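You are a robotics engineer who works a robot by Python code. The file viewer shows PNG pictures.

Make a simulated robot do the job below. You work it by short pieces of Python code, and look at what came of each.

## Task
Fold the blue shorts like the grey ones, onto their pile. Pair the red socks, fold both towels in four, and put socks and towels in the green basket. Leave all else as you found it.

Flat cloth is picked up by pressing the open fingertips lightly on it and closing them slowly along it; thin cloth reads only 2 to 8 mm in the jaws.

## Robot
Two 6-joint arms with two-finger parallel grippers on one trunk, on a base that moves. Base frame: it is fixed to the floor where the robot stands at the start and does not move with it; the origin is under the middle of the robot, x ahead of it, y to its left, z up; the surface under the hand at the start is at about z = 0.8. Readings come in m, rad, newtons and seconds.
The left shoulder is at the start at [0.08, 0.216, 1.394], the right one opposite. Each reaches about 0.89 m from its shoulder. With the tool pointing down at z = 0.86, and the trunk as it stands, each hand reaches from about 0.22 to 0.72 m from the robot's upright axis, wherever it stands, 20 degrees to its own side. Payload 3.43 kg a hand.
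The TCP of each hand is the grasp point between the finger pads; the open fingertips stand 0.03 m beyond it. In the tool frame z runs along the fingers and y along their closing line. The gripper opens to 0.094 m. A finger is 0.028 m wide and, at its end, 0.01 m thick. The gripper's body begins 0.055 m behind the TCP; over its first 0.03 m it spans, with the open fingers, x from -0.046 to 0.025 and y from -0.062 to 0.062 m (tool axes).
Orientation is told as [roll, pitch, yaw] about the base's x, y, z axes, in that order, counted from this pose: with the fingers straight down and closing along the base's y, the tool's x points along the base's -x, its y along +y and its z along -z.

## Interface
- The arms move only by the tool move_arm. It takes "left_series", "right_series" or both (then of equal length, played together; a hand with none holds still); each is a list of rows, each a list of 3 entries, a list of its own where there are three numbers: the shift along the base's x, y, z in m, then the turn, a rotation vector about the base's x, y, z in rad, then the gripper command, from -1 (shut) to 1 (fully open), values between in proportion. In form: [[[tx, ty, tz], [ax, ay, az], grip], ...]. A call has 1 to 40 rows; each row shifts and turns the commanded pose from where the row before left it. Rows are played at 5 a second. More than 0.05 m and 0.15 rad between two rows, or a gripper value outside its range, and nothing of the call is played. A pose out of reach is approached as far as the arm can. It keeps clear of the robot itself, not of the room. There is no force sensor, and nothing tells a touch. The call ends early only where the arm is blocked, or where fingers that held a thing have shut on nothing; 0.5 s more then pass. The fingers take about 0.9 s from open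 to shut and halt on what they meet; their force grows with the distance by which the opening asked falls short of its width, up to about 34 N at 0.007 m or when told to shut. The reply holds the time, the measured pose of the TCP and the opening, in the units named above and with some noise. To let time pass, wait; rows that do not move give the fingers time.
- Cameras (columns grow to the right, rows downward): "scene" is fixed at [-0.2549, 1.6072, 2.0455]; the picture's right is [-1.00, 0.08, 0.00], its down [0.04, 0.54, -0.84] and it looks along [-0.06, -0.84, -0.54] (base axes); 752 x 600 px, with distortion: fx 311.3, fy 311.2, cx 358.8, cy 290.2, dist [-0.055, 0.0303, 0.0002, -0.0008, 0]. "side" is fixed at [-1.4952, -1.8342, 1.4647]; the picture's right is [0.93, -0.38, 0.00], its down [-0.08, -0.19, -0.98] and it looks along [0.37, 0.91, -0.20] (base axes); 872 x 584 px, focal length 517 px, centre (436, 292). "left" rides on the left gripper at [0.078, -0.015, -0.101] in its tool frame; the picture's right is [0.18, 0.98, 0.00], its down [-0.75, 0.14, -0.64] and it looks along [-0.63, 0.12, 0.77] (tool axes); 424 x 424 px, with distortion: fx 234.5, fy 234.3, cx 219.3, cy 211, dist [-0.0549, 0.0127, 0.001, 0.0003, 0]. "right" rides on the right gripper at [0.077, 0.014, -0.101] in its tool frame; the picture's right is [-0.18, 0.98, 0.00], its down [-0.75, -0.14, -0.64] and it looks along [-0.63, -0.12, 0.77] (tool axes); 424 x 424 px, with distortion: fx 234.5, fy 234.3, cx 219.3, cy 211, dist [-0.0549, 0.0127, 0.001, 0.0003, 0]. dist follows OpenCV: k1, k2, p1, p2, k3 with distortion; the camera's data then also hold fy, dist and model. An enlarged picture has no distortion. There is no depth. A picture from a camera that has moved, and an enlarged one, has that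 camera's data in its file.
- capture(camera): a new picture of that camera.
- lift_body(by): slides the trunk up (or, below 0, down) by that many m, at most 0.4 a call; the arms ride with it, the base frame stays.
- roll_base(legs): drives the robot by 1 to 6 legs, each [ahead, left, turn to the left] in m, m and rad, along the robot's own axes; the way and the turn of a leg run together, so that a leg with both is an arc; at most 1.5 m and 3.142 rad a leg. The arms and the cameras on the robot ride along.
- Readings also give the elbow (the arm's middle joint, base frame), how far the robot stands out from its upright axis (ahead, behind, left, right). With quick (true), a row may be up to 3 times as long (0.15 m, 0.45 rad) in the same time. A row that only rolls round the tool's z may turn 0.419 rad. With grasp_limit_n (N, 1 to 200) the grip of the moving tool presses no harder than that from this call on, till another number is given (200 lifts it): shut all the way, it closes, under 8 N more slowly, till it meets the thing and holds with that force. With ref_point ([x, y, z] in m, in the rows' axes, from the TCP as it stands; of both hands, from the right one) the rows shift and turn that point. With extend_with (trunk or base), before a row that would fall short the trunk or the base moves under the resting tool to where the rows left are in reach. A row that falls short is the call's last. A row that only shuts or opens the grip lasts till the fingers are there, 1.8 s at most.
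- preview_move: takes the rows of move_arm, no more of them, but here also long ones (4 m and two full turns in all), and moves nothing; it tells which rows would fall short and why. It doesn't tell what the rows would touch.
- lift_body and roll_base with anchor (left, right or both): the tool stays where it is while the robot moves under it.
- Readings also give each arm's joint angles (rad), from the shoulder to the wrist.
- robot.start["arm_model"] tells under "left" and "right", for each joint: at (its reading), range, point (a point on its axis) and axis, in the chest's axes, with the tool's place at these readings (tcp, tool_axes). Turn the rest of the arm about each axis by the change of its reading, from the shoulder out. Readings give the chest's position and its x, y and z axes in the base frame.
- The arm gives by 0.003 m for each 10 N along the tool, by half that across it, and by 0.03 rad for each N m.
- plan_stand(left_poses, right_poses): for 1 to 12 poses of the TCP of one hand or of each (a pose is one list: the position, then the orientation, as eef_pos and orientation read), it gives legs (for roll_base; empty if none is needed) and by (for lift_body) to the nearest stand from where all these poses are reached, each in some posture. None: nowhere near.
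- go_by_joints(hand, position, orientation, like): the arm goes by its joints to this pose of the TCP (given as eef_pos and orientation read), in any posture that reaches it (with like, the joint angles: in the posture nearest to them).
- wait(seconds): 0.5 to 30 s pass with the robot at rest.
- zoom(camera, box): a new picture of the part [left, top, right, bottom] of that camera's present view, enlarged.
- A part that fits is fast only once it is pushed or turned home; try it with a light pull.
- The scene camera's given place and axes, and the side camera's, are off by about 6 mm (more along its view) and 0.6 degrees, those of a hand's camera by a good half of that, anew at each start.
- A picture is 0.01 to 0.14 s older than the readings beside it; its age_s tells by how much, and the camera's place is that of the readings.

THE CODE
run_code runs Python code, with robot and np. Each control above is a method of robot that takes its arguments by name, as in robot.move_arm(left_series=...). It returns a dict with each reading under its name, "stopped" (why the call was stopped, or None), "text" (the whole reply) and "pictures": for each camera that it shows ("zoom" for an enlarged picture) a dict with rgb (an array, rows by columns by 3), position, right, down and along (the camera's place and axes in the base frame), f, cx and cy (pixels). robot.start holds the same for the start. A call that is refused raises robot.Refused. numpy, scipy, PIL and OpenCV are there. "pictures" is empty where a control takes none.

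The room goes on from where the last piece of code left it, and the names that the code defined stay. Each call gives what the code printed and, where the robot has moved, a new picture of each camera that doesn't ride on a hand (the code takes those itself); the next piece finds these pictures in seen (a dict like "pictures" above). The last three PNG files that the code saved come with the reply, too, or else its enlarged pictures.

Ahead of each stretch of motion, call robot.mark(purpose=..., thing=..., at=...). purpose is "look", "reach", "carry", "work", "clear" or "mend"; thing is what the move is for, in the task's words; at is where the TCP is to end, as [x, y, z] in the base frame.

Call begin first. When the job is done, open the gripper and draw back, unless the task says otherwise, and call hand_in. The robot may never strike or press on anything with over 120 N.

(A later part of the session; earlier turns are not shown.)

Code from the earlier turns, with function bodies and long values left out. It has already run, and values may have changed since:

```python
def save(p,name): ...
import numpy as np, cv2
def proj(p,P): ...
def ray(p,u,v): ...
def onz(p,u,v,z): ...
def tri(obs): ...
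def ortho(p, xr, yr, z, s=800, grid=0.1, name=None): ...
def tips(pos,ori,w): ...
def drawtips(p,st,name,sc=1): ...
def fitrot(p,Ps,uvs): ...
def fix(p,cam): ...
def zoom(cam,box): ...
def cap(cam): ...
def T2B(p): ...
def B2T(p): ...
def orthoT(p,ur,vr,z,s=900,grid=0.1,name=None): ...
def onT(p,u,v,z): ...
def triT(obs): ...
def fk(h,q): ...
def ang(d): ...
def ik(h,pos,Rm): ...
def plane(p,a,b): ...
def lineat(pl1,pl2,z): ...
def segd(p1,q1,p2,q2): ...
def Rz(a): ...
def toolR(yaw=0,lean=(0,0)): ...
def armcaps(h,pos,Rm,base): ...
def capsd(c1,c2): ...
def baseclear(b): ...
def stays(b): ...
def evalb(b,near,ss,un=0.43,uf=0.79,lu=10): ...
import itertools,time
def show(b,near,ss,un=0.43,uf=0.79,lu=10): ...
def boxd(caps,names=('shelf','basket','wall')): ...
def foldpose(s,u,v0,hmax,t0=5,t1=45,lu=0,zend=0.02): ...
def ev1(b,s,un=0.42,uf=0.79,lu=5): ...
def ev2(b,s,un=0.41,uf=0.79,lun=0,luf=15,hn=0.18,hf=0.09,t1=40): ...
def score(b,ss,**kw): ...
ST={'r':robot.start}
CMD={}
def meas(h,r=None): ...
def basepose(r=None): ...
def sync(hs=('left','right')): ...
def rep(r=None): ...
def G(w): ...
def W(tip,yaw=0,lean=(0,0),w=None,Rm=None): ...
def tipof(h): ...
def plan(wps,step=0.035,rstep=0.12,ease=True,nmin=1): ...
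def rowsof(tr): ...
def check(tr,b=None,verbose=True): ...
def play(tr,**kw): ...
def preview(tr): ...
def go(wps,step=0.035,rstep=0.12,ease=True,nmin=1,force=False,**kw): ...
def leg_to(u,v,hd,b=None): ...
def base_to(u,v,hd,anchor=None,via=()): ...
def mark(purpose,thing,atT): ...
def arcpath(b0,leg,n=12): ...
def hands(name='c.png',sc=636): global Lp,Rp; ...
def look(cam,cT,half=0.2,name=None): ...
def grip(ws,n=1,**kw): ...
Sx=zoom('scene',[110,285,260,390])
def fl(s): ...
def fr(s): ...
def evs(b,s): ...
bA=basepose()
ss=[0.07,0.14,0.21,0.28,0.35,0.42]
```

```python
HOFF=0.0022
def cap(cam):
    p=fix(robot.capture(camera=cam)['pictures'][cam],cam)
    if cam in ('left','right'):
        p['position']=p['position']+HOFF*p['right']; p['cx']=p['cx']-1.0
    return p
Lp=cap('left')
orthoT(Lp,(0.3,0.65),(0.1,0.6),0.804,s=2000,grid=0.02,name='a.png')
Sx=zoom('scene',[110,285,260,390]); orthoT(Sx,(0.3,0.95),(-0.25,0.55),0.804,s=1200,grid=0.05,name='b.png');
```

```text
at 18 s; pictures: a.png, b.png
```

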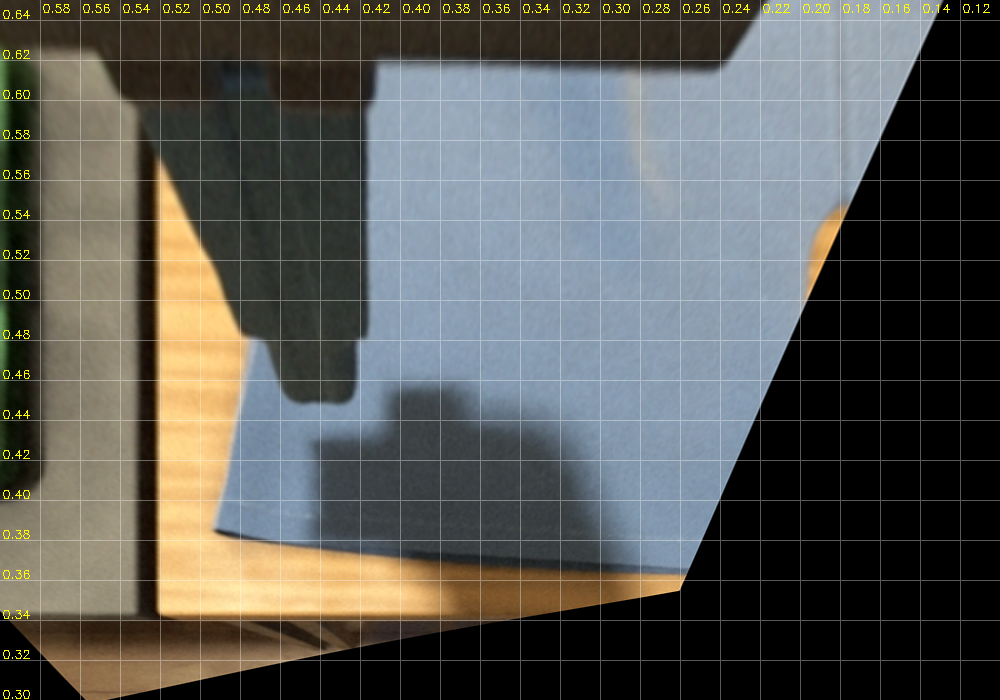

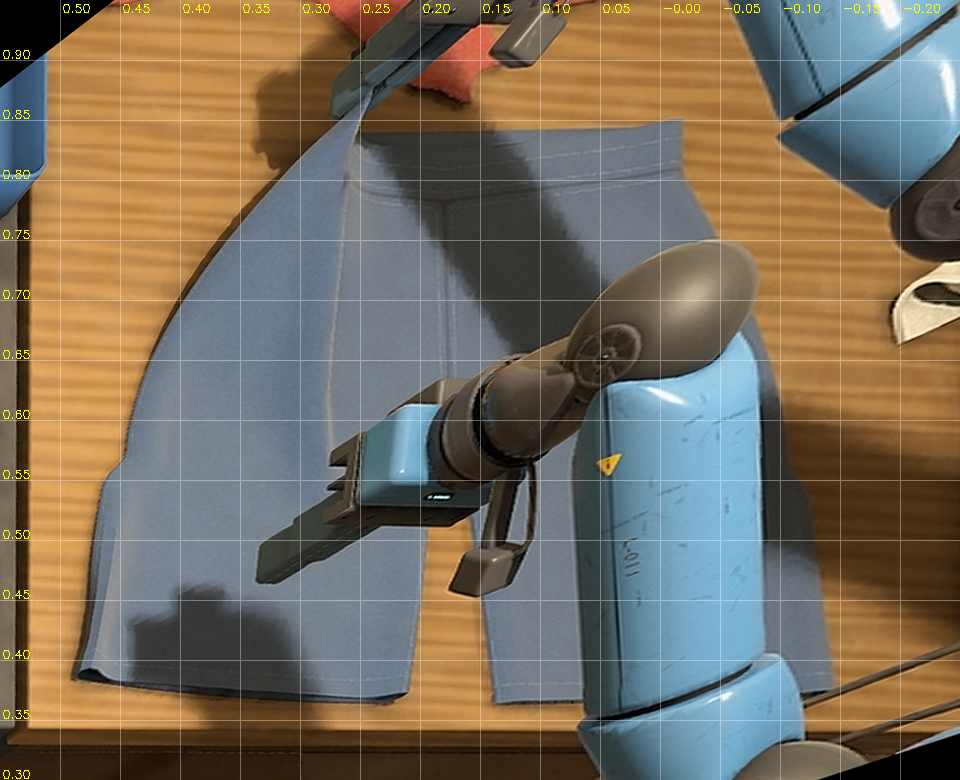

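```python
def pinch(spec,dw=0.012,press=0.003,zs=None,**kw):
    """spec[h]=(shift vector of the tip centre per unit of closing (table frame), final tip z cmd or None). closes from present opening"""
    tgt={h:(tipof(h).copy(),CMD[h][1],CMD[h][2]) for h in spec}
    for attempt in range(4):
        wn={h:(tgt[h][2] if attempt==0 else ST['r'][h+'_grip_width']) for h in spec}
        n=max(1,int(np.ceil(max(wn.values())/dw))); tr={}
        for h,(sh,zf) in spec.items():
            t0,Rm,w0=tgt[h]; seq=[CMD[h]]
            for k in range(1,n+1):
                w=wn[h]*(1-k/n); t=t0+np.array(sh)*(w0-max(w,0.008))
                if zf is not None: t[2]=t0[2]+(zf-t0[2])*(w0-w)/w0
                seq.append((t-0.03*Rm[:,2],Rm,w))
            seq.append(seq[-1]); tr[h]=seq
        r=play(tr,**kw)
        if not r['stopped']: return r
        if 'left the tool' not in r['stopped']: return r
    return r
def play(tr,**kw):
    N=len(next(iter(tr.values())))-1; i=0
    while i<N:
        j=min(N,i+40)
        r=robot.move_arm(**{h+'_series':rowsof(tr[h][i:j+1]) for h in tr},**kw); ST['r']=r
        for h in tr: CMD[h]=tr[h][j]
        if r['stopped']:
            sync(list(tr)); rep(); return r
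        i=j
    rep(); return r
mark('mend','blue shorts',(0.43,0.458,0.83))
go({'left':[W((0.425,0.455,0.85),0,(2,-2),0.065),W((0.43,0.459,0.815),0,(0,-2.5),0.065),W((0.43,0.459,0.799),0,(0,-2.5),0.065)]},step=[0.03,0.025,0.01])
pinch({'left':((0,-0.4,0),0.799)})
hands(); look('scene',(0.6,0.35,0.83),0.35,'a.png');
```

```text
rows 8 {'ml': (0.204, 0), 'mr': (0.387, 8), 'arms': (0.204, 0), 'stay': (0.084, 8), 'box': (0.214, 8), 'low': (0.067, 8)}
t 19.9 stopped: None  base u 0.157 v 0.016 hd 64.5 chest 1.394
  left tcp [0.43   0.461  0.8311] err [-0.      0.0007  0.0021] rot err 0.005 z [ 0.   -0.04 -1.  ] w 0.0648
  right tcp [0.8041 0.3191 0.891 ] err [-0.0005  0.0004  0.0002] rot err 0.002 z [ 0.11  0.03 -0.99] w 0.0084
t 21.3 stopped: None  base u 0.157 v 0.016 hd 64.5 chest 1.394
  left tcp [0.4314 0.44   0.8316] err [0.0014 0.0025 0.0026] rot err 0.006 z [ 0.   -0.04 -1.  ] w 0.0068
  right tcp [0.8044 0.3196 0.8906] err [-0.0002  0.0009 -0.0002] rot err 0.003 z [ 0.11  0.03 -0.99] w 0.0084
at 21 s; pictures: scene, side, c.png, a.png
```

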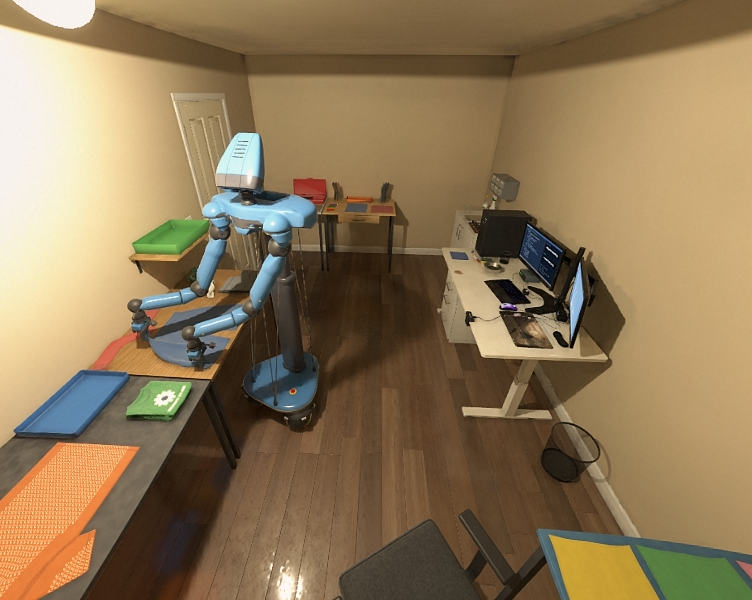

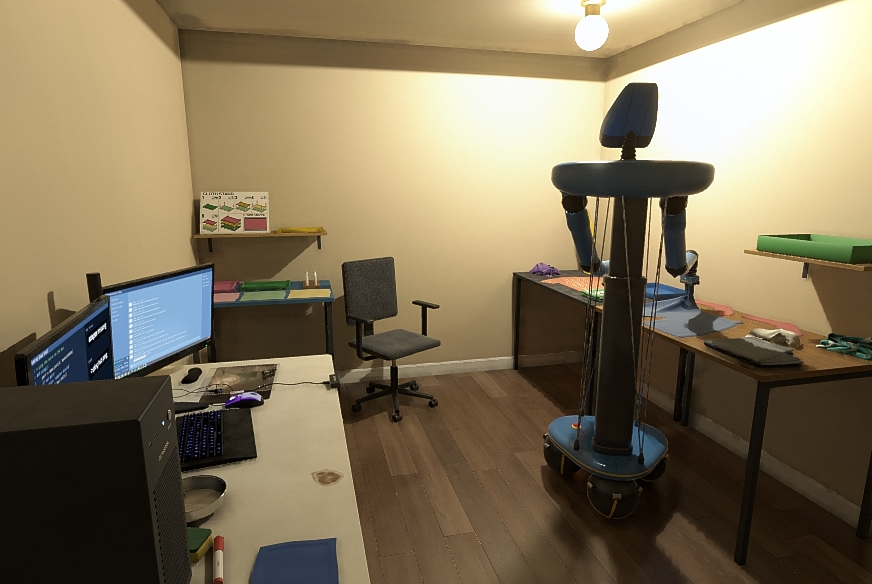

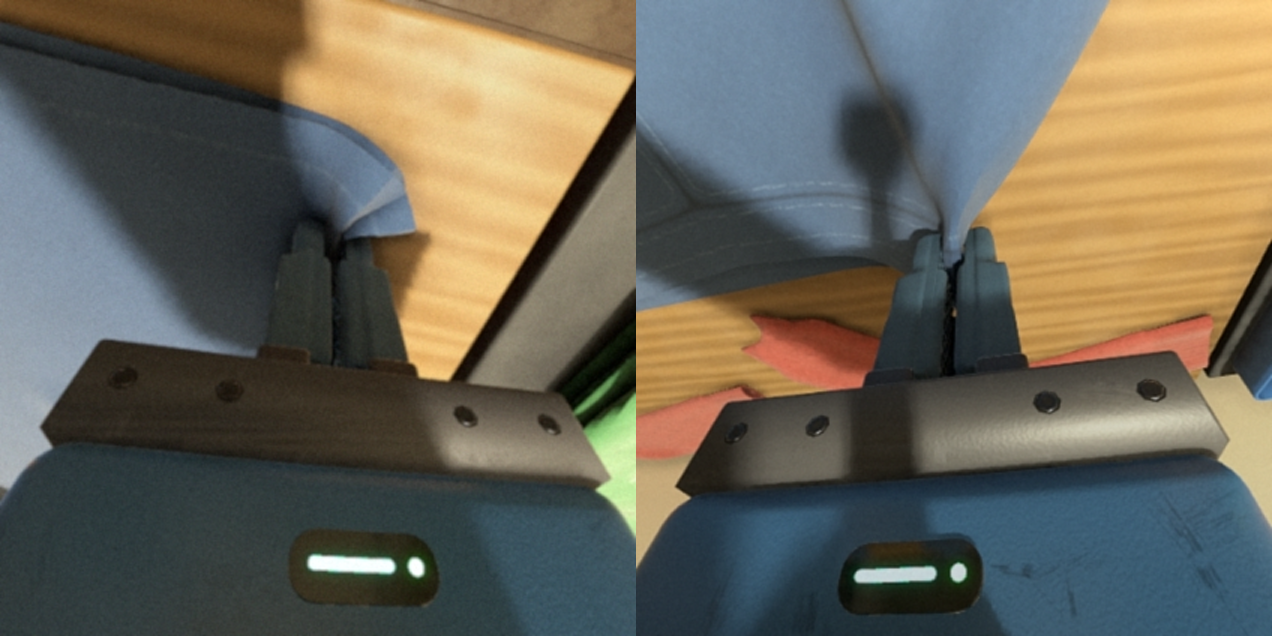

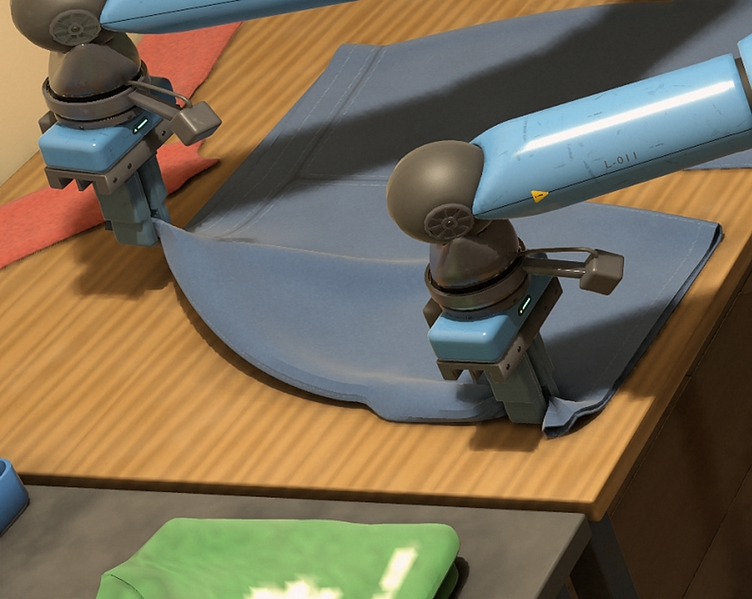

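```python
def fl(s):  # left: hem
    a=np.pi*s; return W((np.interp(s,[0,0.5,1],[0.431,0.418,0.413]),0.172+np.interp(s,[0,0.5,1],[0.266,0.25,0.255])*np.cos(a),0.8025+0.20*np.sin(a)+0.02*s),0,(np.interp(s,[0,0.4,0.7,1],[0,18,18,8]),np.interp(s,[0,0.5,1],[-2.5,15,38])))
mark('work','blue shorts',(0.41,-0.1,0.85))
sl=[0.07,0.14,0.21,0.28,0.35,0.42]; sr=[0.18,0.2,0.24,0.29,0.35,0.42]
go({'left':[fl(s) for s in sl],'right':[fr(s) for s in sr]},step=0.028)
hands(); look('scene',(0.6,0.2,0.9),0.5,'a.png');
```

```text
rows 13 {'ml': (0.045, 13), 'mr': (0.323, 10), 'arms': (0.052, 13), 'stay': (0.066, 13), 'box': (0.17, 13), 'low': (0.067, 0)}
t 24.2 stopped: None  base u 0.157 v 0.016 hd 64.5 chest 1.394
  left tcp [0.4127 0.2671 1.0211] err [ 0.0018  0.0385 -0.0114] rot err 0.043 z [ 0.28  0.18 -0.94] w 0.0064
  right tcp [0.7989 0.2222 0.9527] err [ 0.0004  0.0086 -0.0026] rot err 0.015 z [ 0.27  0.19 -0.94] w 0.0084
at 25 s; pictures: scene, side, c.png, a.png
```

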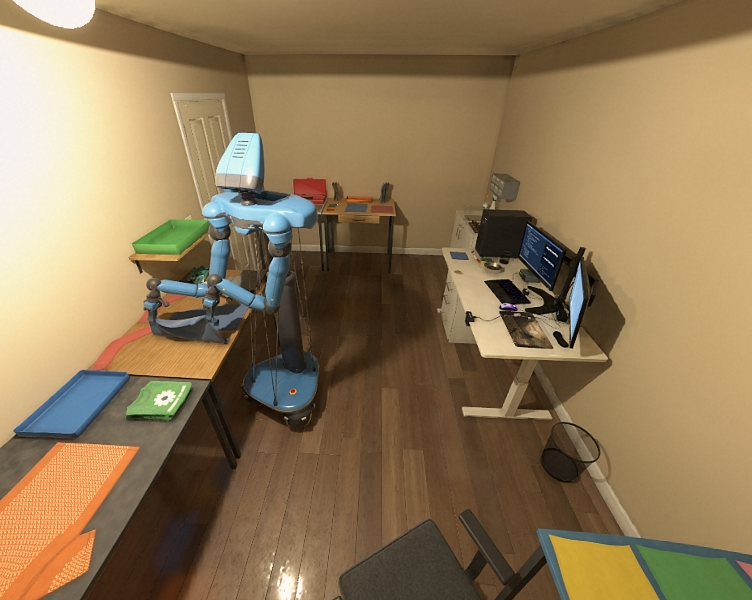

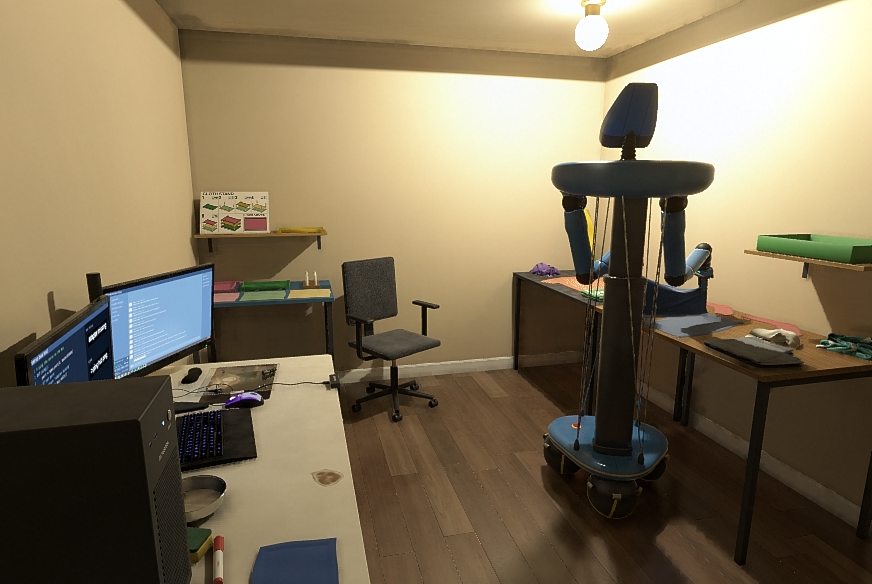

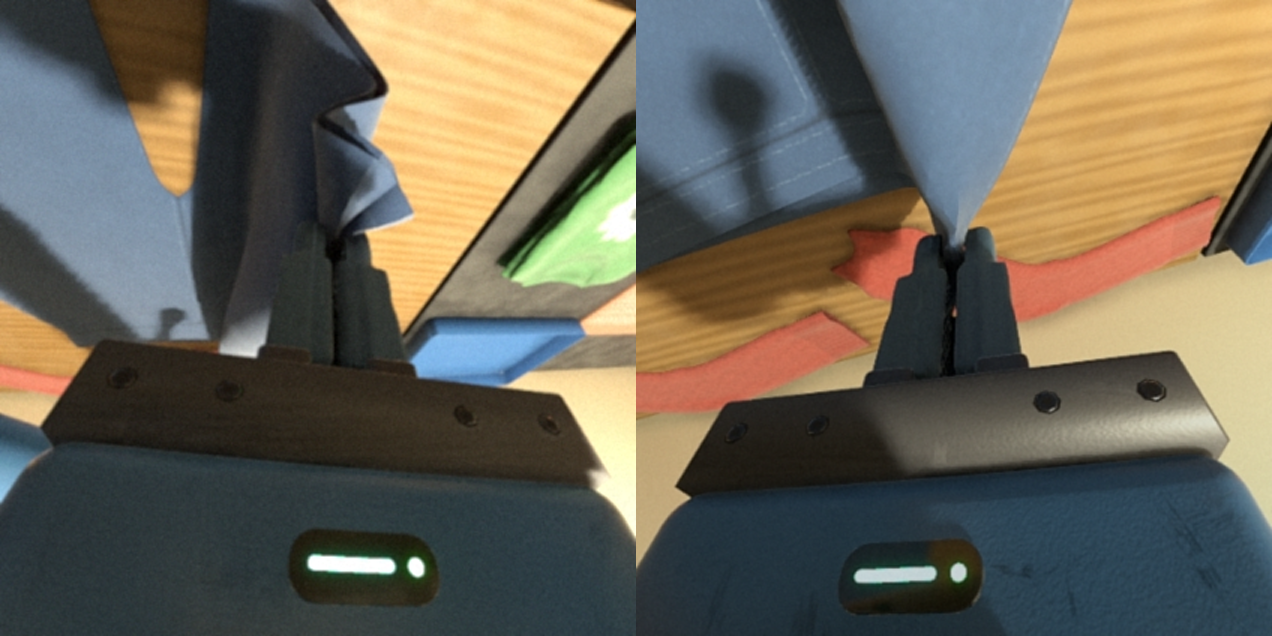

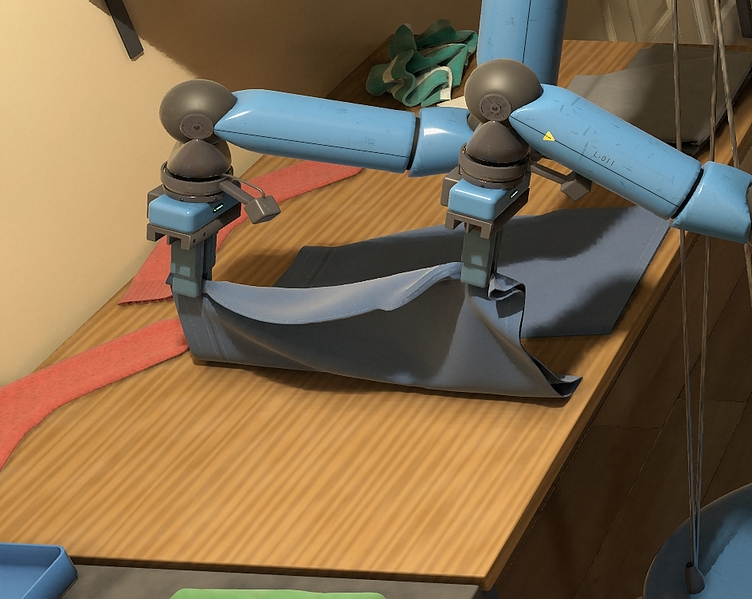

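```python
print(ST['r']['text'])
def camtcp(h,p=None):
    p=p or robot.capture(camera=h)['pictures'][h]
    return B2T(p['position'])
for h in ('left','right'):
    p,Rm=meas(h); print(h,camtcp(h),p+Rm@np.array([0.078,-0.015,-0.101] if h=='left' else [0.077,0.014,-0.101]))
```

```text
t: 24.2
left_eef_pos: [0.4444, 0.2101, 1.0211]
left_orientation: [0.187, -0.283, -0.159]
left_grip_width: 0.0064
left_joint angles: [-0.993, 0.152, 0.0, 2.107, -0.152, -1.946, -0.209]
left_elbow: [0.114, 0.181, 1.042]
left hand out of reach, approached as far as the arm can: row 12 (row 12: the arm would meet the robot's body; short by 0.026 m and 0.035 rad)
right_eef_pos: [0.8213, 0.1145, 0.9527]
right_orientation: [0.202, -0.271, -0.162]
right_grip_width: 0.0084
right_joint angles: [0.648, 0.173, 0.0, 1.841, 0.049, -1.681, 0.494]
right_elbow: [0.477, -0.021, 1.044]
left joints allow a turn about the tool's z of: [2.793, -3.142]
right joints allow a turn about the tool's z of: [2.443, -3.491]
trunk travel left (down, up): [-0.726, 0.114]
robot x, y, heading: [0.1579, -0.005, 0.993]
stands out: [0.5, 0.41, 0.38, 0.53]
chest position: [0.1597, -0.0035, 1.3943]
chest axes: [[0.545, 0.8385, -0.0003], [-0.8385, 0.545, 0.0001], [0.0003, 0.0002, 1.0]]
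left [0.3112 0.2362 1.0927] [0.31   0.2362 1.0919]
right [0.6969 0.2183 1.0305] [0.6973 0.2186 1.0301]
at 25 s; pictures: none, as the robot has not moved
```

```python
sync()
def play(tr,**kw):
    N=len(next(iter(tr.values())))-1; i=0
    while i<N:
        j=min(N,i+40)
        r=robot.move_arm(**{h+'_series':rowsof(tr[h][i:j+1]) for h in tr},**kw); ST['r']=r
        for h in tr: CMD[h]=tr[h][j]
        short=[l for l in r['text'].split('\n') if 'out of reach' in l or 'short' in l]
        if r['stopped'] or short:
            print(short); sync(list(tr)); rep(); 
            if not r['stopped']: r['stopped']=short[0]
            return r
        i=j
    rep(); return r
def reframe(p,b,b0=None):
    b0=b0 or basepose(); Rr=Rz(b0[2]-b[2])
    return (Rr@(p[0]-np.array([b[0],b[1],b[3]]))+np.array([b0[0],b0[1],b0[3]]),Rr@p[1],0.0 if p[2] is None else p[2])
def pv(seqs,b=None,show=True):
    b=b or basepose()
    tr={h:[CMD[h]]+[reframe(p,b) for p in s] for h,s in seqs.items()}
    r=robot.preview_move(**{h+'_series':rowsof(tr[h]) for h in tr})
    if show: print(r['text'][:700])
    return r
for vb in (-0.36,-0.40):
    print(vb,baseclear((0.157,vb,bA[2],1.394)))
    ss=[0.58,0.66,0.74,0.82,0.9,1.0]
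    r=pv({'left':[fl(s) for s in ss],'right':[fr(s) for s in ss]},(0.157,vb,bA[2],1.394))
print(r.keys())
```

```text
-0.36 0.02240488411280084
left hand would fall short: row 4, 5, 6 (row 4: the arm would meet the robot's body; short by 0.013 m and 0.017 rad; no clear posture reaches the last pose from here; it does with the base -0.071 m ahead and -0.071 to the left; it does with the tool turned by [-0.506, 0.087, -0.07] rad about the base axes; with extend_with the robot looks for a place from which the rows are in reach)
-0.4 0.02240488411280084
left hand would fall short: row 5, 6 (row 5: the arm would meet the robot's body; short by 0.018 m and 0.017 rad; no clear posture reaches the last pose from here; it does with the base -0.1 m ahead and 0.0 to the left; it does with the tool turned by [-0.262, 0.052, -0.035] rad about the base axes; with extend_with the robot looks for a place from which the rows are in reach)
dict_keys(['stopped', 'text', 'left hand would fall short', 'pictures'])
at 25 s; pictures: scene, side
```

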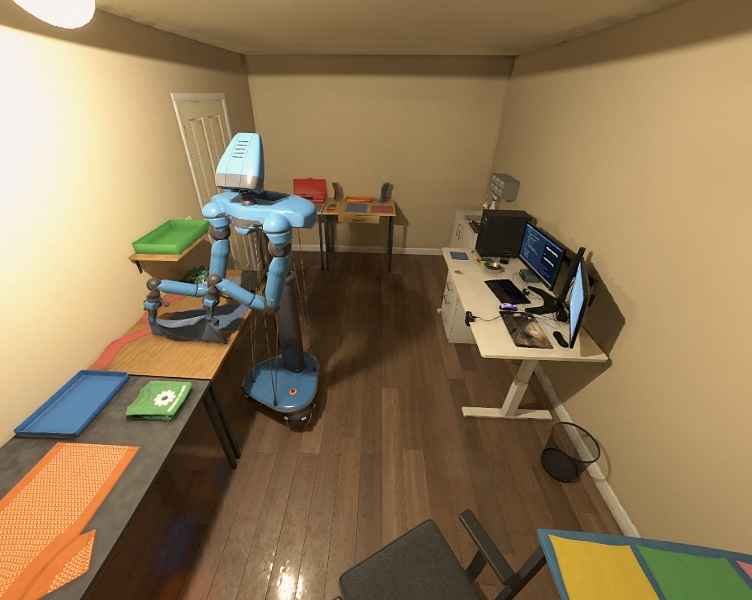

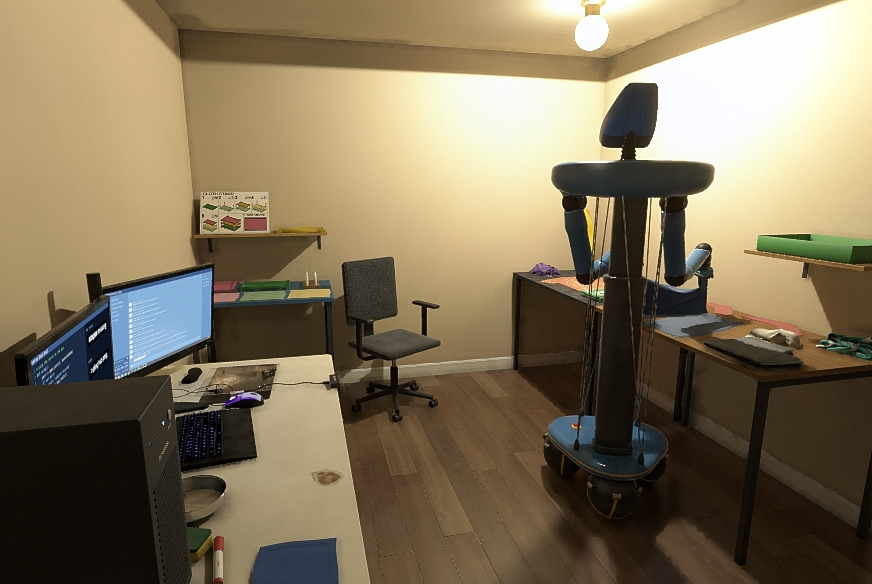

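```python
t0=time.time()
def short(r): return [(k.split()[0],r[k] if not isinstance(r[k],str) else r[k][:70]) for k in r if 'would' in k]
for hd,ub,vb in ((65,0.157,-0.43),(65,0.12,-0.42),(65,0.12,-0.46),(65,0.09,-0.42),(65,0.09,-0.46),(55,0.12,-0.40),(55,0.09,-0.42),(75,0.157,-0.47),(75,0.12,-0.48),(50,0.09,-0.40)):
    b=(ub,vb,np.radians(hd),1.394); ss=[0.7,0.8,0.9,1.0]
    r=pv({'left':[fl(s) for s in ss],'right':[fr(s) for s in ss]},b,show=False)
    print(hd,ub,vb,round(baseclear(b),3),short(r),evs(b,0.6),evs(b,1.0))
print(time.time()-t0)
```

```text
65 0.157 -0.43 0.023 [('left', "row 4 (row 4: the arm would meet the robot's body; short by 0.035 m an")] [0.31  0.132 0.182 0.15  0.027] [0.614 0.328 0.088 0.061 0.08 ]
65 0.12 -0.42 0.047 [('left', "row 4 (row 4: the arm would meet the robot's body; short by 0.064 m an")] [ 0.3405 -1.     -1.     -1.     -1.    ] [0.617 0.184 0.088 0.058 0.074]
65 0.12 -0.46 0.008 [] [ 0.3855 -1.     -1.     -1.     -1.    ] [ 0.6778 -1.     -1.     -1.     -1.    ]
65 0.09 -0.42 0.056 [('left', "row 3, 4 (row 3: the arm would meet the robot's body; short by 0.007 m")] [ 0.379 -1.    -1.    -1.    -1.   ] [ 0.6432 -1.     -1.     -1.     -1.    ]
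65 0.09 -0.46 0.02 [('right', 'row 1, 4 (row 1: the arm is stretched; short by 0.008 m and 0.0 rad; t')] [ 0.4276 -1.     -1.     -1.     -1.    ] [ 0.6583 -1.     -1.     -1.     -1.    ]
55 0.12 -0.4 0.029 [('left', "row 4 (row 4: the arm would meet the robot's body; short by 0.011 m an")] [ 0.2647 -1.     -1.     -1.     -1.    ] [0.528 0.071 0.112 0.067 0.063]
55 0.09 -0.42 0.021 [('right', 'row 1, 4 (row 1: the arm is stretched; short by 0.012 m and 0.0 rad; t')] [ 0.3136 -1.     -1.     -1.     -1.    ] [ 0.5789 -1.     -1.     -1.     -1.    ]
75 0.157 -0.47 0.029 [('left', "row 4 (row 4: the arm would meet the robot's body; short by 0.051 m an")] [0.423 0.132 0.182 0.161 0.027] [0.734 0.327 0.088 0.061 0.08 ]
75 0.12 -0.48 0.027 [('left', "row 4 (row 4: the arm would meet the robot's body; short by 0.055 m an")] [ 0.494 -1.    -1.    -1.    -1.   ] [0.619 0.103 0.106 0.058 0.066]
50 0.09 -0.4 0.023 [('right', 'row 1, 2, 3, 4 (row 1: the arm is stretched; short by 0.018 m and 0.01')] [ 0.2678 -1.     -1.     -1.     -1.    ] [ 0.5209 -1.     -1.     -1.     -1.    ]
1.917297124862671
at 25 s; pictures: scene, side
```

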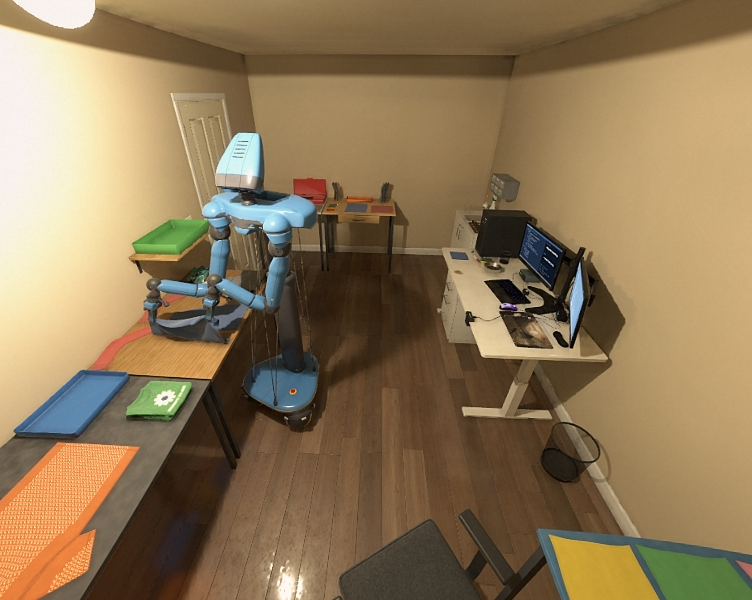

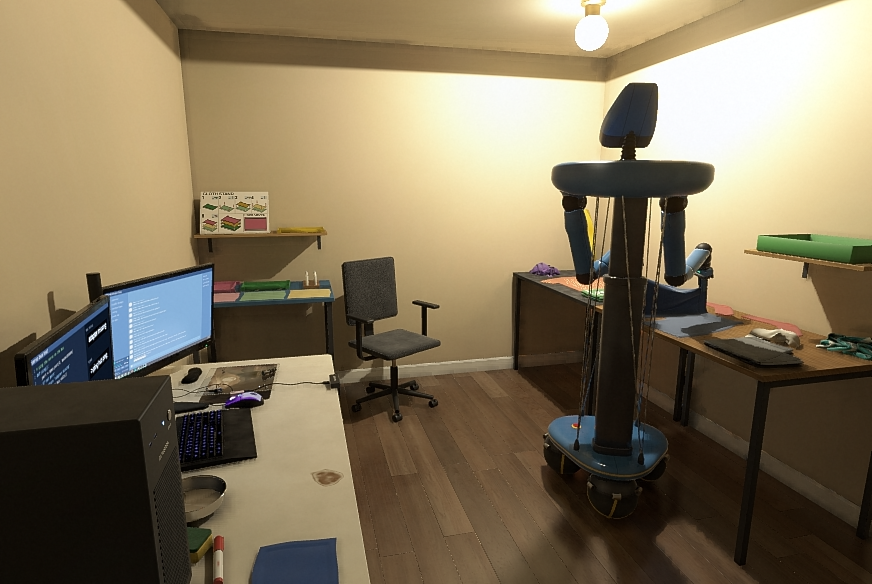

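```python
def mkfl(t1,lu1):
    def f(s):
        a=np.pi*s; return W((np.interp(s,[0,0.5,1],[0.431,0.418,0.413]),0.172+np.interp(s,[0,0.5,1],[0.266,0.25,0.255])*np.cos(a),0.8025+0.20*np.sin(a)+0.02*s),0,(np.interp(s,[0,0.4,0.7,1],[0,18,14,lu1]),np.interp(s,[0,0.5,1],[-2.5,15,t1])))
    return f
for hd,ub,vb in ((65,0.157,-0.43),(58,0.157,-0.405),(50,0.157,-0.37),(45,0.15,-0.35)):
  for t1,lu1 in ((38,0),(30,0),(30,-8),(22,0)):
    fl=mkfl(t1,lu1)
    b=(ub,vb,np.radians(hd),1.394); ss=[0.7,0.8,0.9,1.0]
    r=pv({'left':[fl(s) for s in ss],'right':[fr(s) for s in ss]},b,show=False)
    print(hd,ub,vb,t1,lu1,round(baseclear(b),3),[(a,c[:12],c[-20:]) for a,c in short(r)],evs(b,0.6),evs(b,1.0))
```

```text
65 0.157 -0.43 38 0 0.023 [('left', 'row 4 (row 4', ' short by 0.045 m an')] [0.276 0.132 0.178 0.152 0.027] [0.492 0.328 0.064 0.062 0.08 ]
65 0.157 -0.43 30 0 0.023 [] [0.259 0.132 0.179 0.156 0.027] [0.465 0.328 0.072 0.074 0.08 ]
65 0.157 -0.43 30 -8 0.023 [] [0.259 0.132 0.179 0.156 0.027] [0.365 0.328 0.053 0.068 0.08 ]
65 0.157 -0.43 22 0 0.023 [] [0.242 0.132 0.18  0.16  0.027] [0.429 0.328 0.087 0.082 0.08 ]
58 0.157 -0.405 38 0 0.021 [('left', 'row 4 (row 4', ' short by 0.03 m and')] [0.214 0.098 0.18  0.146 0.027] [0.413 0.297 0.066 0.063 0.079]
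58 0.157 -0.405 30 0 0.021 [] [0.196 0.098 0.181 0.149 0.027] [0.397 0.297 0.073 0.076 0.079]
58 0.157 -0.405 30 -8 0.021 [] [0.196 0.098 0.181 0.149 0.027] [0.292 0.297 0.054 0.077 0.079]
58 0.157 -0.405 22 0 0.021 [] [0.178 0.098 0.181 0.152 0.027] [0.372 0.297 0.088 0.088 0.079]
50 0.157 -0.37 38 0 0.022 [('left', 'row 4 (row 4', ' short by 0.028 m an')] [0.153 0.086 0.178 0.139 0.029] [0.315 0.271 0.064 0.062 0.078]
50 0.157 -0.37 30 0 0.022 [] [0.134 0.086 0.178 0.141 0.029] [0.315 0.271 0.07  0.075 0.078]
50 0.157 -0.37 30 -8 0.022 [] [0.134 0.086 0.178 0.141 0.029] [0.207 0.271 0.051 0.077 0.078]
50 0.157 -0.37 22 0 0.022 [] [0.116 0.086 0.179 0.143 0.029] [0.307 0.271 0.084 0.088 0.078]
45 0.15 -0.35 38 0 0.031 [('left', 'row 4 (row 4', ' short by 0.013 m an')] [ 0.127 -1.    -1.    -1.    -1.   ] [0.263 0.205 0.066 0.062 0.075]
45 0.15 -0.35 30 0 0.031 [] [ 0.1088 -1.     -1.     -1.     -1.    ] [0.271 0.205 0.07  0.076 0.075]
45 0.15 -0.35 30 -8 0.031 [] [ 0.1088 -1.     -1.     -1.     -1.    ] [0.165 0.205 0.052 0.079 0.075]
45 0.15 -0.35 22 0 0.031 [] [ 0.091 -1.    -1.    -1.    -1.   ] [0.273 0.205 0.083 0.089 0.075]
at 25 s; pictures: scene, side
```

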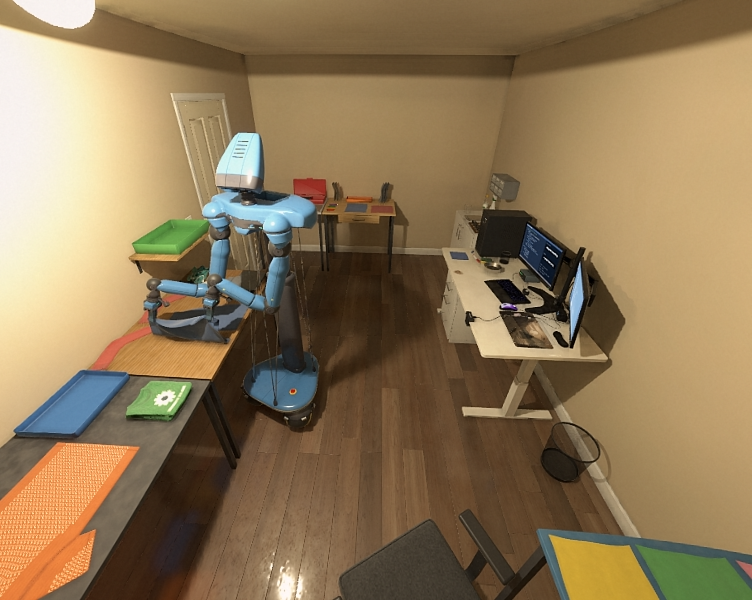

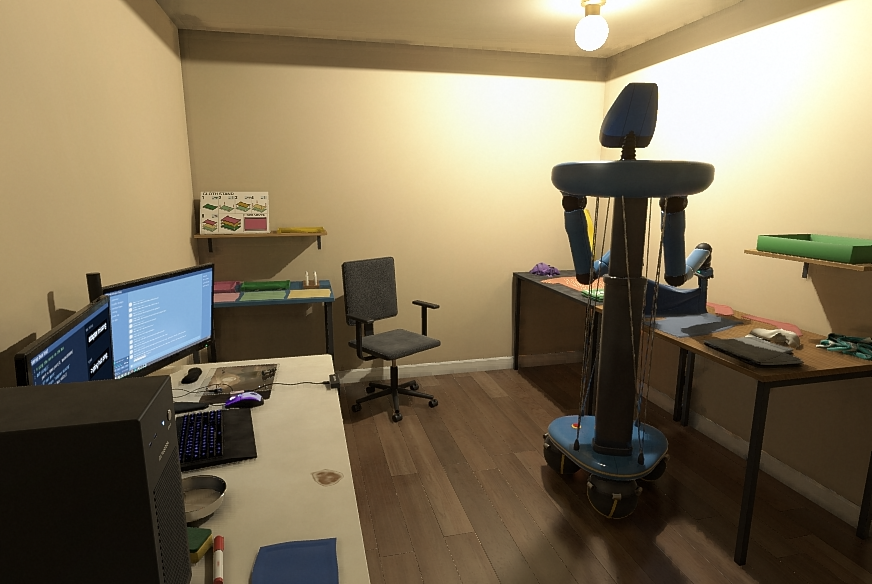

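```python
fl=mkfl(30,0)
def clr(b,shift=np.zeros(3)):
    cs={}; out=[]
    for h in ('left','right'):
        cs[h],m=armcaps(h,CMD[h][0]+shift,CMD[h][1],b); out.append(m)
    if not(cs['left'] and cs['right']): return out
    return np.round(out+[capsd(cs['left'],cs['right']),capsd(cs['left'],stays(b)),capsd(cs['right'],stays(b)),boxd(cs['right']),boxd(cs['left'])],3)
b0=basepose()
for vb in (b0[1]-0.12,-0.2,-0.3,-0.38,-0.425):
    print(vb,clr((0.157,vb,np.radians(65),1.394),np.array([0,-0.12,0])))
```

```text
-0.1040589853544274 [0.064 0.328 0.085 0.079 0.084 0.07  0.343]
-0.2 [0.108 0.386 0.143 0.098 0.084 0.057 0.343]
-0.3 [0.168 0.489 0.182 0.134 0.084 0.043 0.343]
-0.38 [0.239 0.397 0.204 0.174 0.084 0.031 0.343]
-0.425 [0.292 0.129 0.218 0.19  0.084 0.025 0.343]
at 25 s; pictures: none, as the robot has not moved
```

```python
b0=basepose()
base_to(0.157,b0[1]-0.125,64.5)
print(tipof('left'),tipof('right'))
r=base_to(0.157,-0.422,65,anchor='both')
print(tipof('left'),tipof('right'))
hands(); look('scene',(0.6,0.1,0.9),0.5,'a.png');
```

```text
t 26.6 stopped: None  base u 0.164 v -0.105 hd 64.5 chest 1.394
  left tcp [0.4135 0.1414 1.0217] err [0. 0. 0.] rot err 0.000 z [ 0.28  0.18 -0.94] w 0.0064
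  right tcp [0.7994 0.096  0.9534] err [0. 0. 0.] rot err 0.000 z [ 0.27  0.19 -0.94] w 0.0084
[0.4219 0.1468 0.9934] [0.8075 0.1019 0.9251]
t: 35.2
left_eef_pos: [0.43, 0.0848, 1.0209]
left_orientation: [0.185, -0.283, -0.166]
left_grip_width: 0.0064
left_joint angles: [-0.463, 0.405, 0.0, 1.731, 0.037, -1.801, -0.658]
left_elbow: [0.12, -0.09, 1.076]
right_eef_pos: [0.8059, -0.0131, 0.9528]
right_orientation: [0.202, -0.269, -0.169]
right_grip_width: 0.0084
right_joint angles: [0.271, 0.611, 0.0, 1.164, -0.079, -1.449, 0.864]
right_elbow: [0.508, -0.256, 1.119]
trunk travel left (down, up): [-0.726, 0.114]
robot x, y, heading: [0.1093, -0.3637, 0.995]
stands out: [0.71, 0.36, 0.37, 0.44]
chest position: [0.1057, -0.3638, 1.3943]
chest axes: [[0.5437, 0.8393, -0.0004], [-0.8393, 0.5437, 0.0001], [0.0003, 0.0003, 1.0]]
stopped in leg 1: the robot was blocked (the scanner: something stands in the base's way); the commanded pose is now the measured one
t 35.2 stopped: stopped in leg 1: the robot was blocked (the scanner: something stands in the base's way); the commanded pose is now the measured one  base u 0.156 v -0.346 hd 64.6 chest 1.394
  left tcp [0.415  0.141  1.0209] err [0. 0. 0.] rot err 0.000 z [ 0.28  0.17 -0.94] w 0.0064
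  right tcp [0.8005 0.0937 0.9528] err [0. 0. 0.] rot err 0.000 z [ 0.27  0.19 -0.94] w 0.0084
[0.4234 0.1462 0.9926] [0.8086 0.0994 0.9245]
at 35 s; pictures: scene, side, c.png, a.png
```

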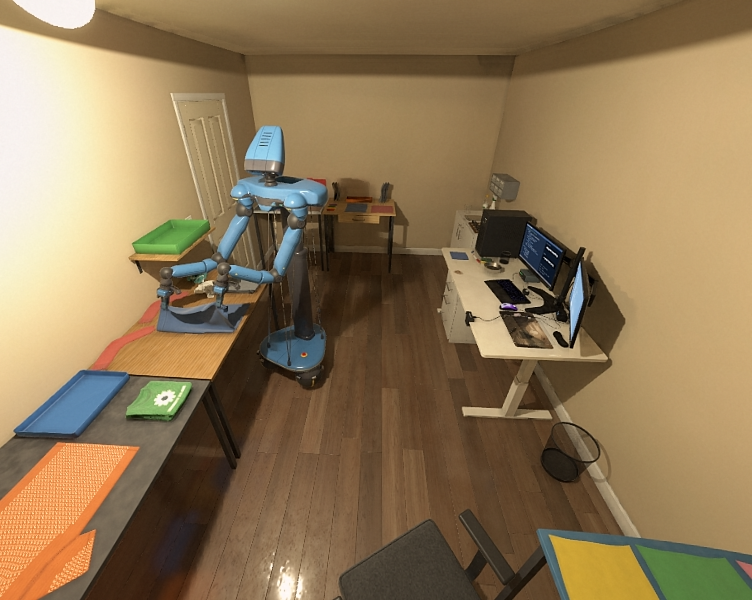

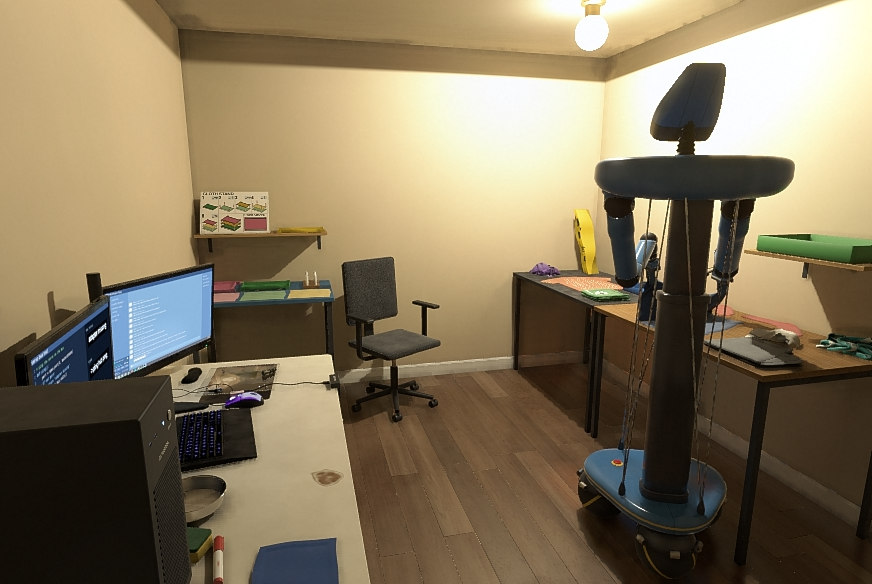

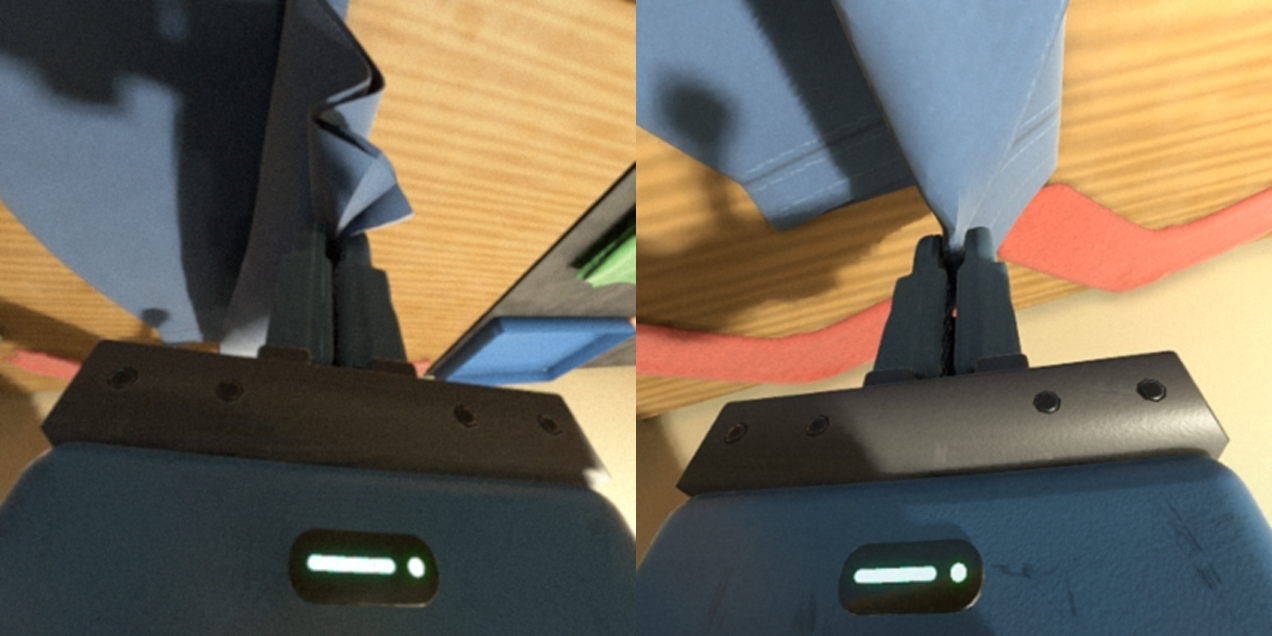

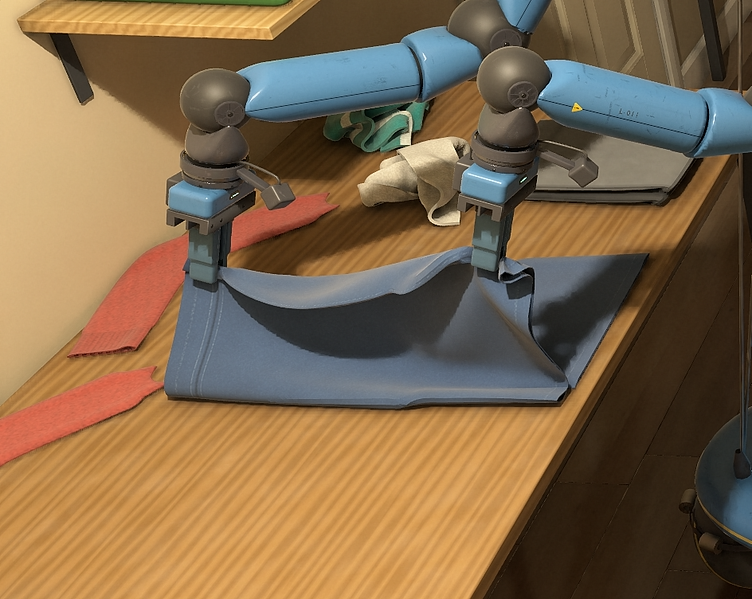

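```python
b0=basepose()
for hd in (64.6,55,48):
  b=(b0[0],b0[1],np.radians(hd),1.394); print(hd,clr(b))
  for t1,lu1 in ((30,0),(22,0),(22,-10),(12,0),(12,-10)):
    fl=mkfl(t1,lu1); ss=[0.7,0.8,0.9,1.0]
    r=pv({'left':[fl(s) for s in ss],'right':[fr(s) for s in ss]},b,show=False)
    print('  ',t1,lu1,[(a,c[:12],c[-20:]) for a,c in short(r)],evs(b,0.85),evs(b,1.0))
```

```text
64.6 [0.201 0.552 0.194 0.155 0.084 0.031 0.339]
   30 0 [('left', 'row 3, 4 (ro', 'dy; short by 0.064 m')] [0.245 0.83  0.053 0.066 0.036] [0.36  0.635 0.021 0.04  0.091]
   22 0 [('left', 'row 3, 4 (ro', 'dy; short by 0.036 m')] [0.219 0.83  0.071 0.075 0.036] [0.346 0.635 0.039 0.053 0.091]
   22 -10 [('left', 'row 3, 4 (ro', 'dy; short by 0.04 m ')] [0.145 0.83  0.061 0.073 0.036] [0.226 0.635 0.019 0.053 0.091]
   12 0 [('left', 'row 4 (row 4', ' short by 0.029 m an')] [0.185 0.83  0.086 0.085 0.036] [0.321 0.635 0.07  0.07  0.091]
   12 -10 [('left', 'row 4 (row 4', ' short by 0.048 m an')] [0.112 0.83  0.082 0.078 0.036] [0.202 0.635 0.052 0.063 0.091]
55 [0.148 0.371 0.203 0.161 0.084 0.027 0.339]
   30 0 [('left', 'row 3, 4 (ro', 'dy; short by 0.01 m ')] [0.204 0.692 0.07  0.083 0.036] [0.309 0.467 0.043 0.056 0.086]
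   22 0 [] [0.183 0.692 0.088 0.092 0.036] [0.303 0.467 0.06  0.07  0.086]
   22 -10 [] [0.104 0.692 0.077 0.091 0.036] [0.173 0.467 0.039 0.072 0.086]
   12 0 [] [0.154 0.692 0.106 0.103 0.036] [0.287 0.467 0.089 0.087 0.086]
   12 -10 [] [0.075 0.692 0.102 0.097 0.036] [0.155 0.467 0.071 0.083 0.086]
48 [0.116 0.176 0.211 0.165 0.084 0.025 0.339]
   30 0 [] [0.179 0.527 0.079 0.096 0.035] [0.276 0.321 0.059 0.068 0.082]
   22 0 [] [0.162 0.527 0.096 0.105 0.035] [0.277 0.321 0.074 0.082 0.082]
   22 -10 [] [0.079 0.527 0.085 0.103 0.035] [0.14  0.321 0.053 0.084 0.082]
   12 0 [] [0.137 0.527 0.12  0.115 0.035] [0.268 0.321 0.101 0.099 0.082]
   12 -10 [] [0.054 0.527 0.109 0.112 0.035] [0.128 0.321 0.082 0.097 0.082]
at 35 s; pictures: scene, side
```

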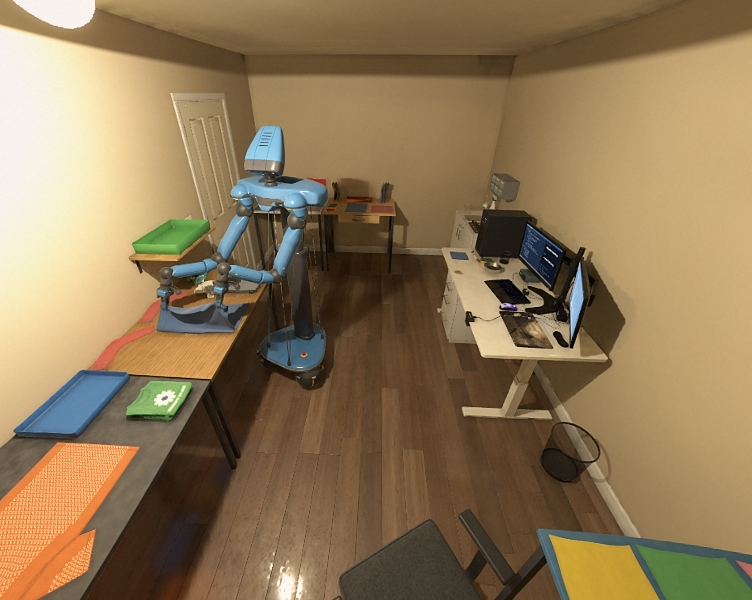

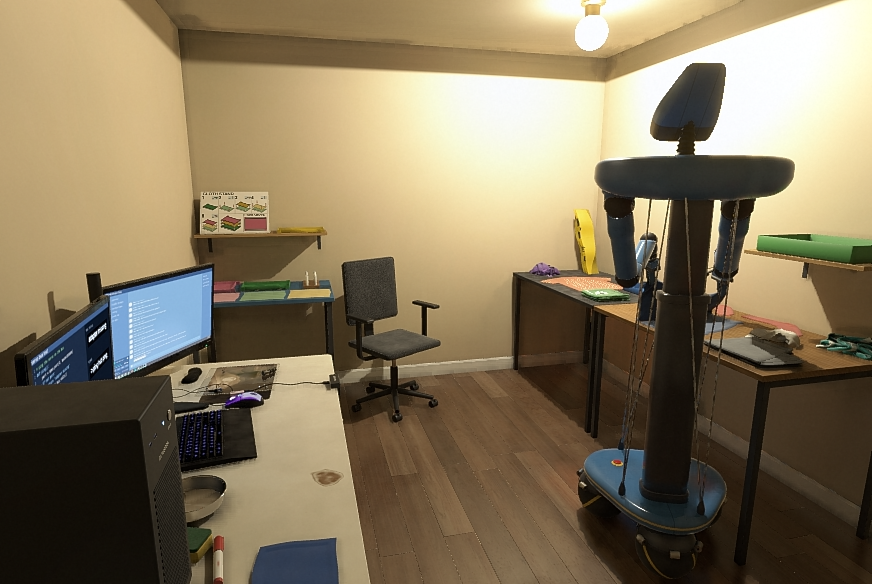

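```python
r=base_to(0.153,-0.342,47,anchor='both')
print(tipof('left'),tipof('right'))
fl=mkfl(30,0)
b0=basepose(); print([evs(b0,s) for s in (0.7,0.85,1.0)])
r=pv({'left':[fl(s) for s in (0.6,0.7,0.8,0.9,1)],'right':[fr(s) for s in (0.72,0.78,0.85,0.92,1)]})
Sx=zoom('scene',[130,270,280,375]); orthoT(Sx,(0.3,0.95),(-0.3,0.35),0.804,s=1200,grid=0.05,name='a.png')
hands()
```

```text
t 38.5 stopped: None  base u 0.150 v -0.344 hd 47.1 chest 1.394
  left tcp [0.4146 0.1412 1.0212] err [0. 0. 0.] rot err 0.000 z [ 0.28  0.17 -0.94] w 0.0064
  right tcp [0.7998 0.095  0.953 ] err [0. 0. 0.] rot err 0.000 z [ 0.26  0.19 -0.95] w 0.0084
[0.4229 0.1464 0.9929] [0.8077 0.1006 0.9246]
[array([0.153, 0.391, 0.135, 0.123, 0.011]), array([0.176, 0.479, 0.076, 0.096, 0.034]), array([0.274, 0.274, 0.06 , 0.07 , 0.079])]
every row is in reach
at 39 s; pictures: scene, side, a.png, c.png
```

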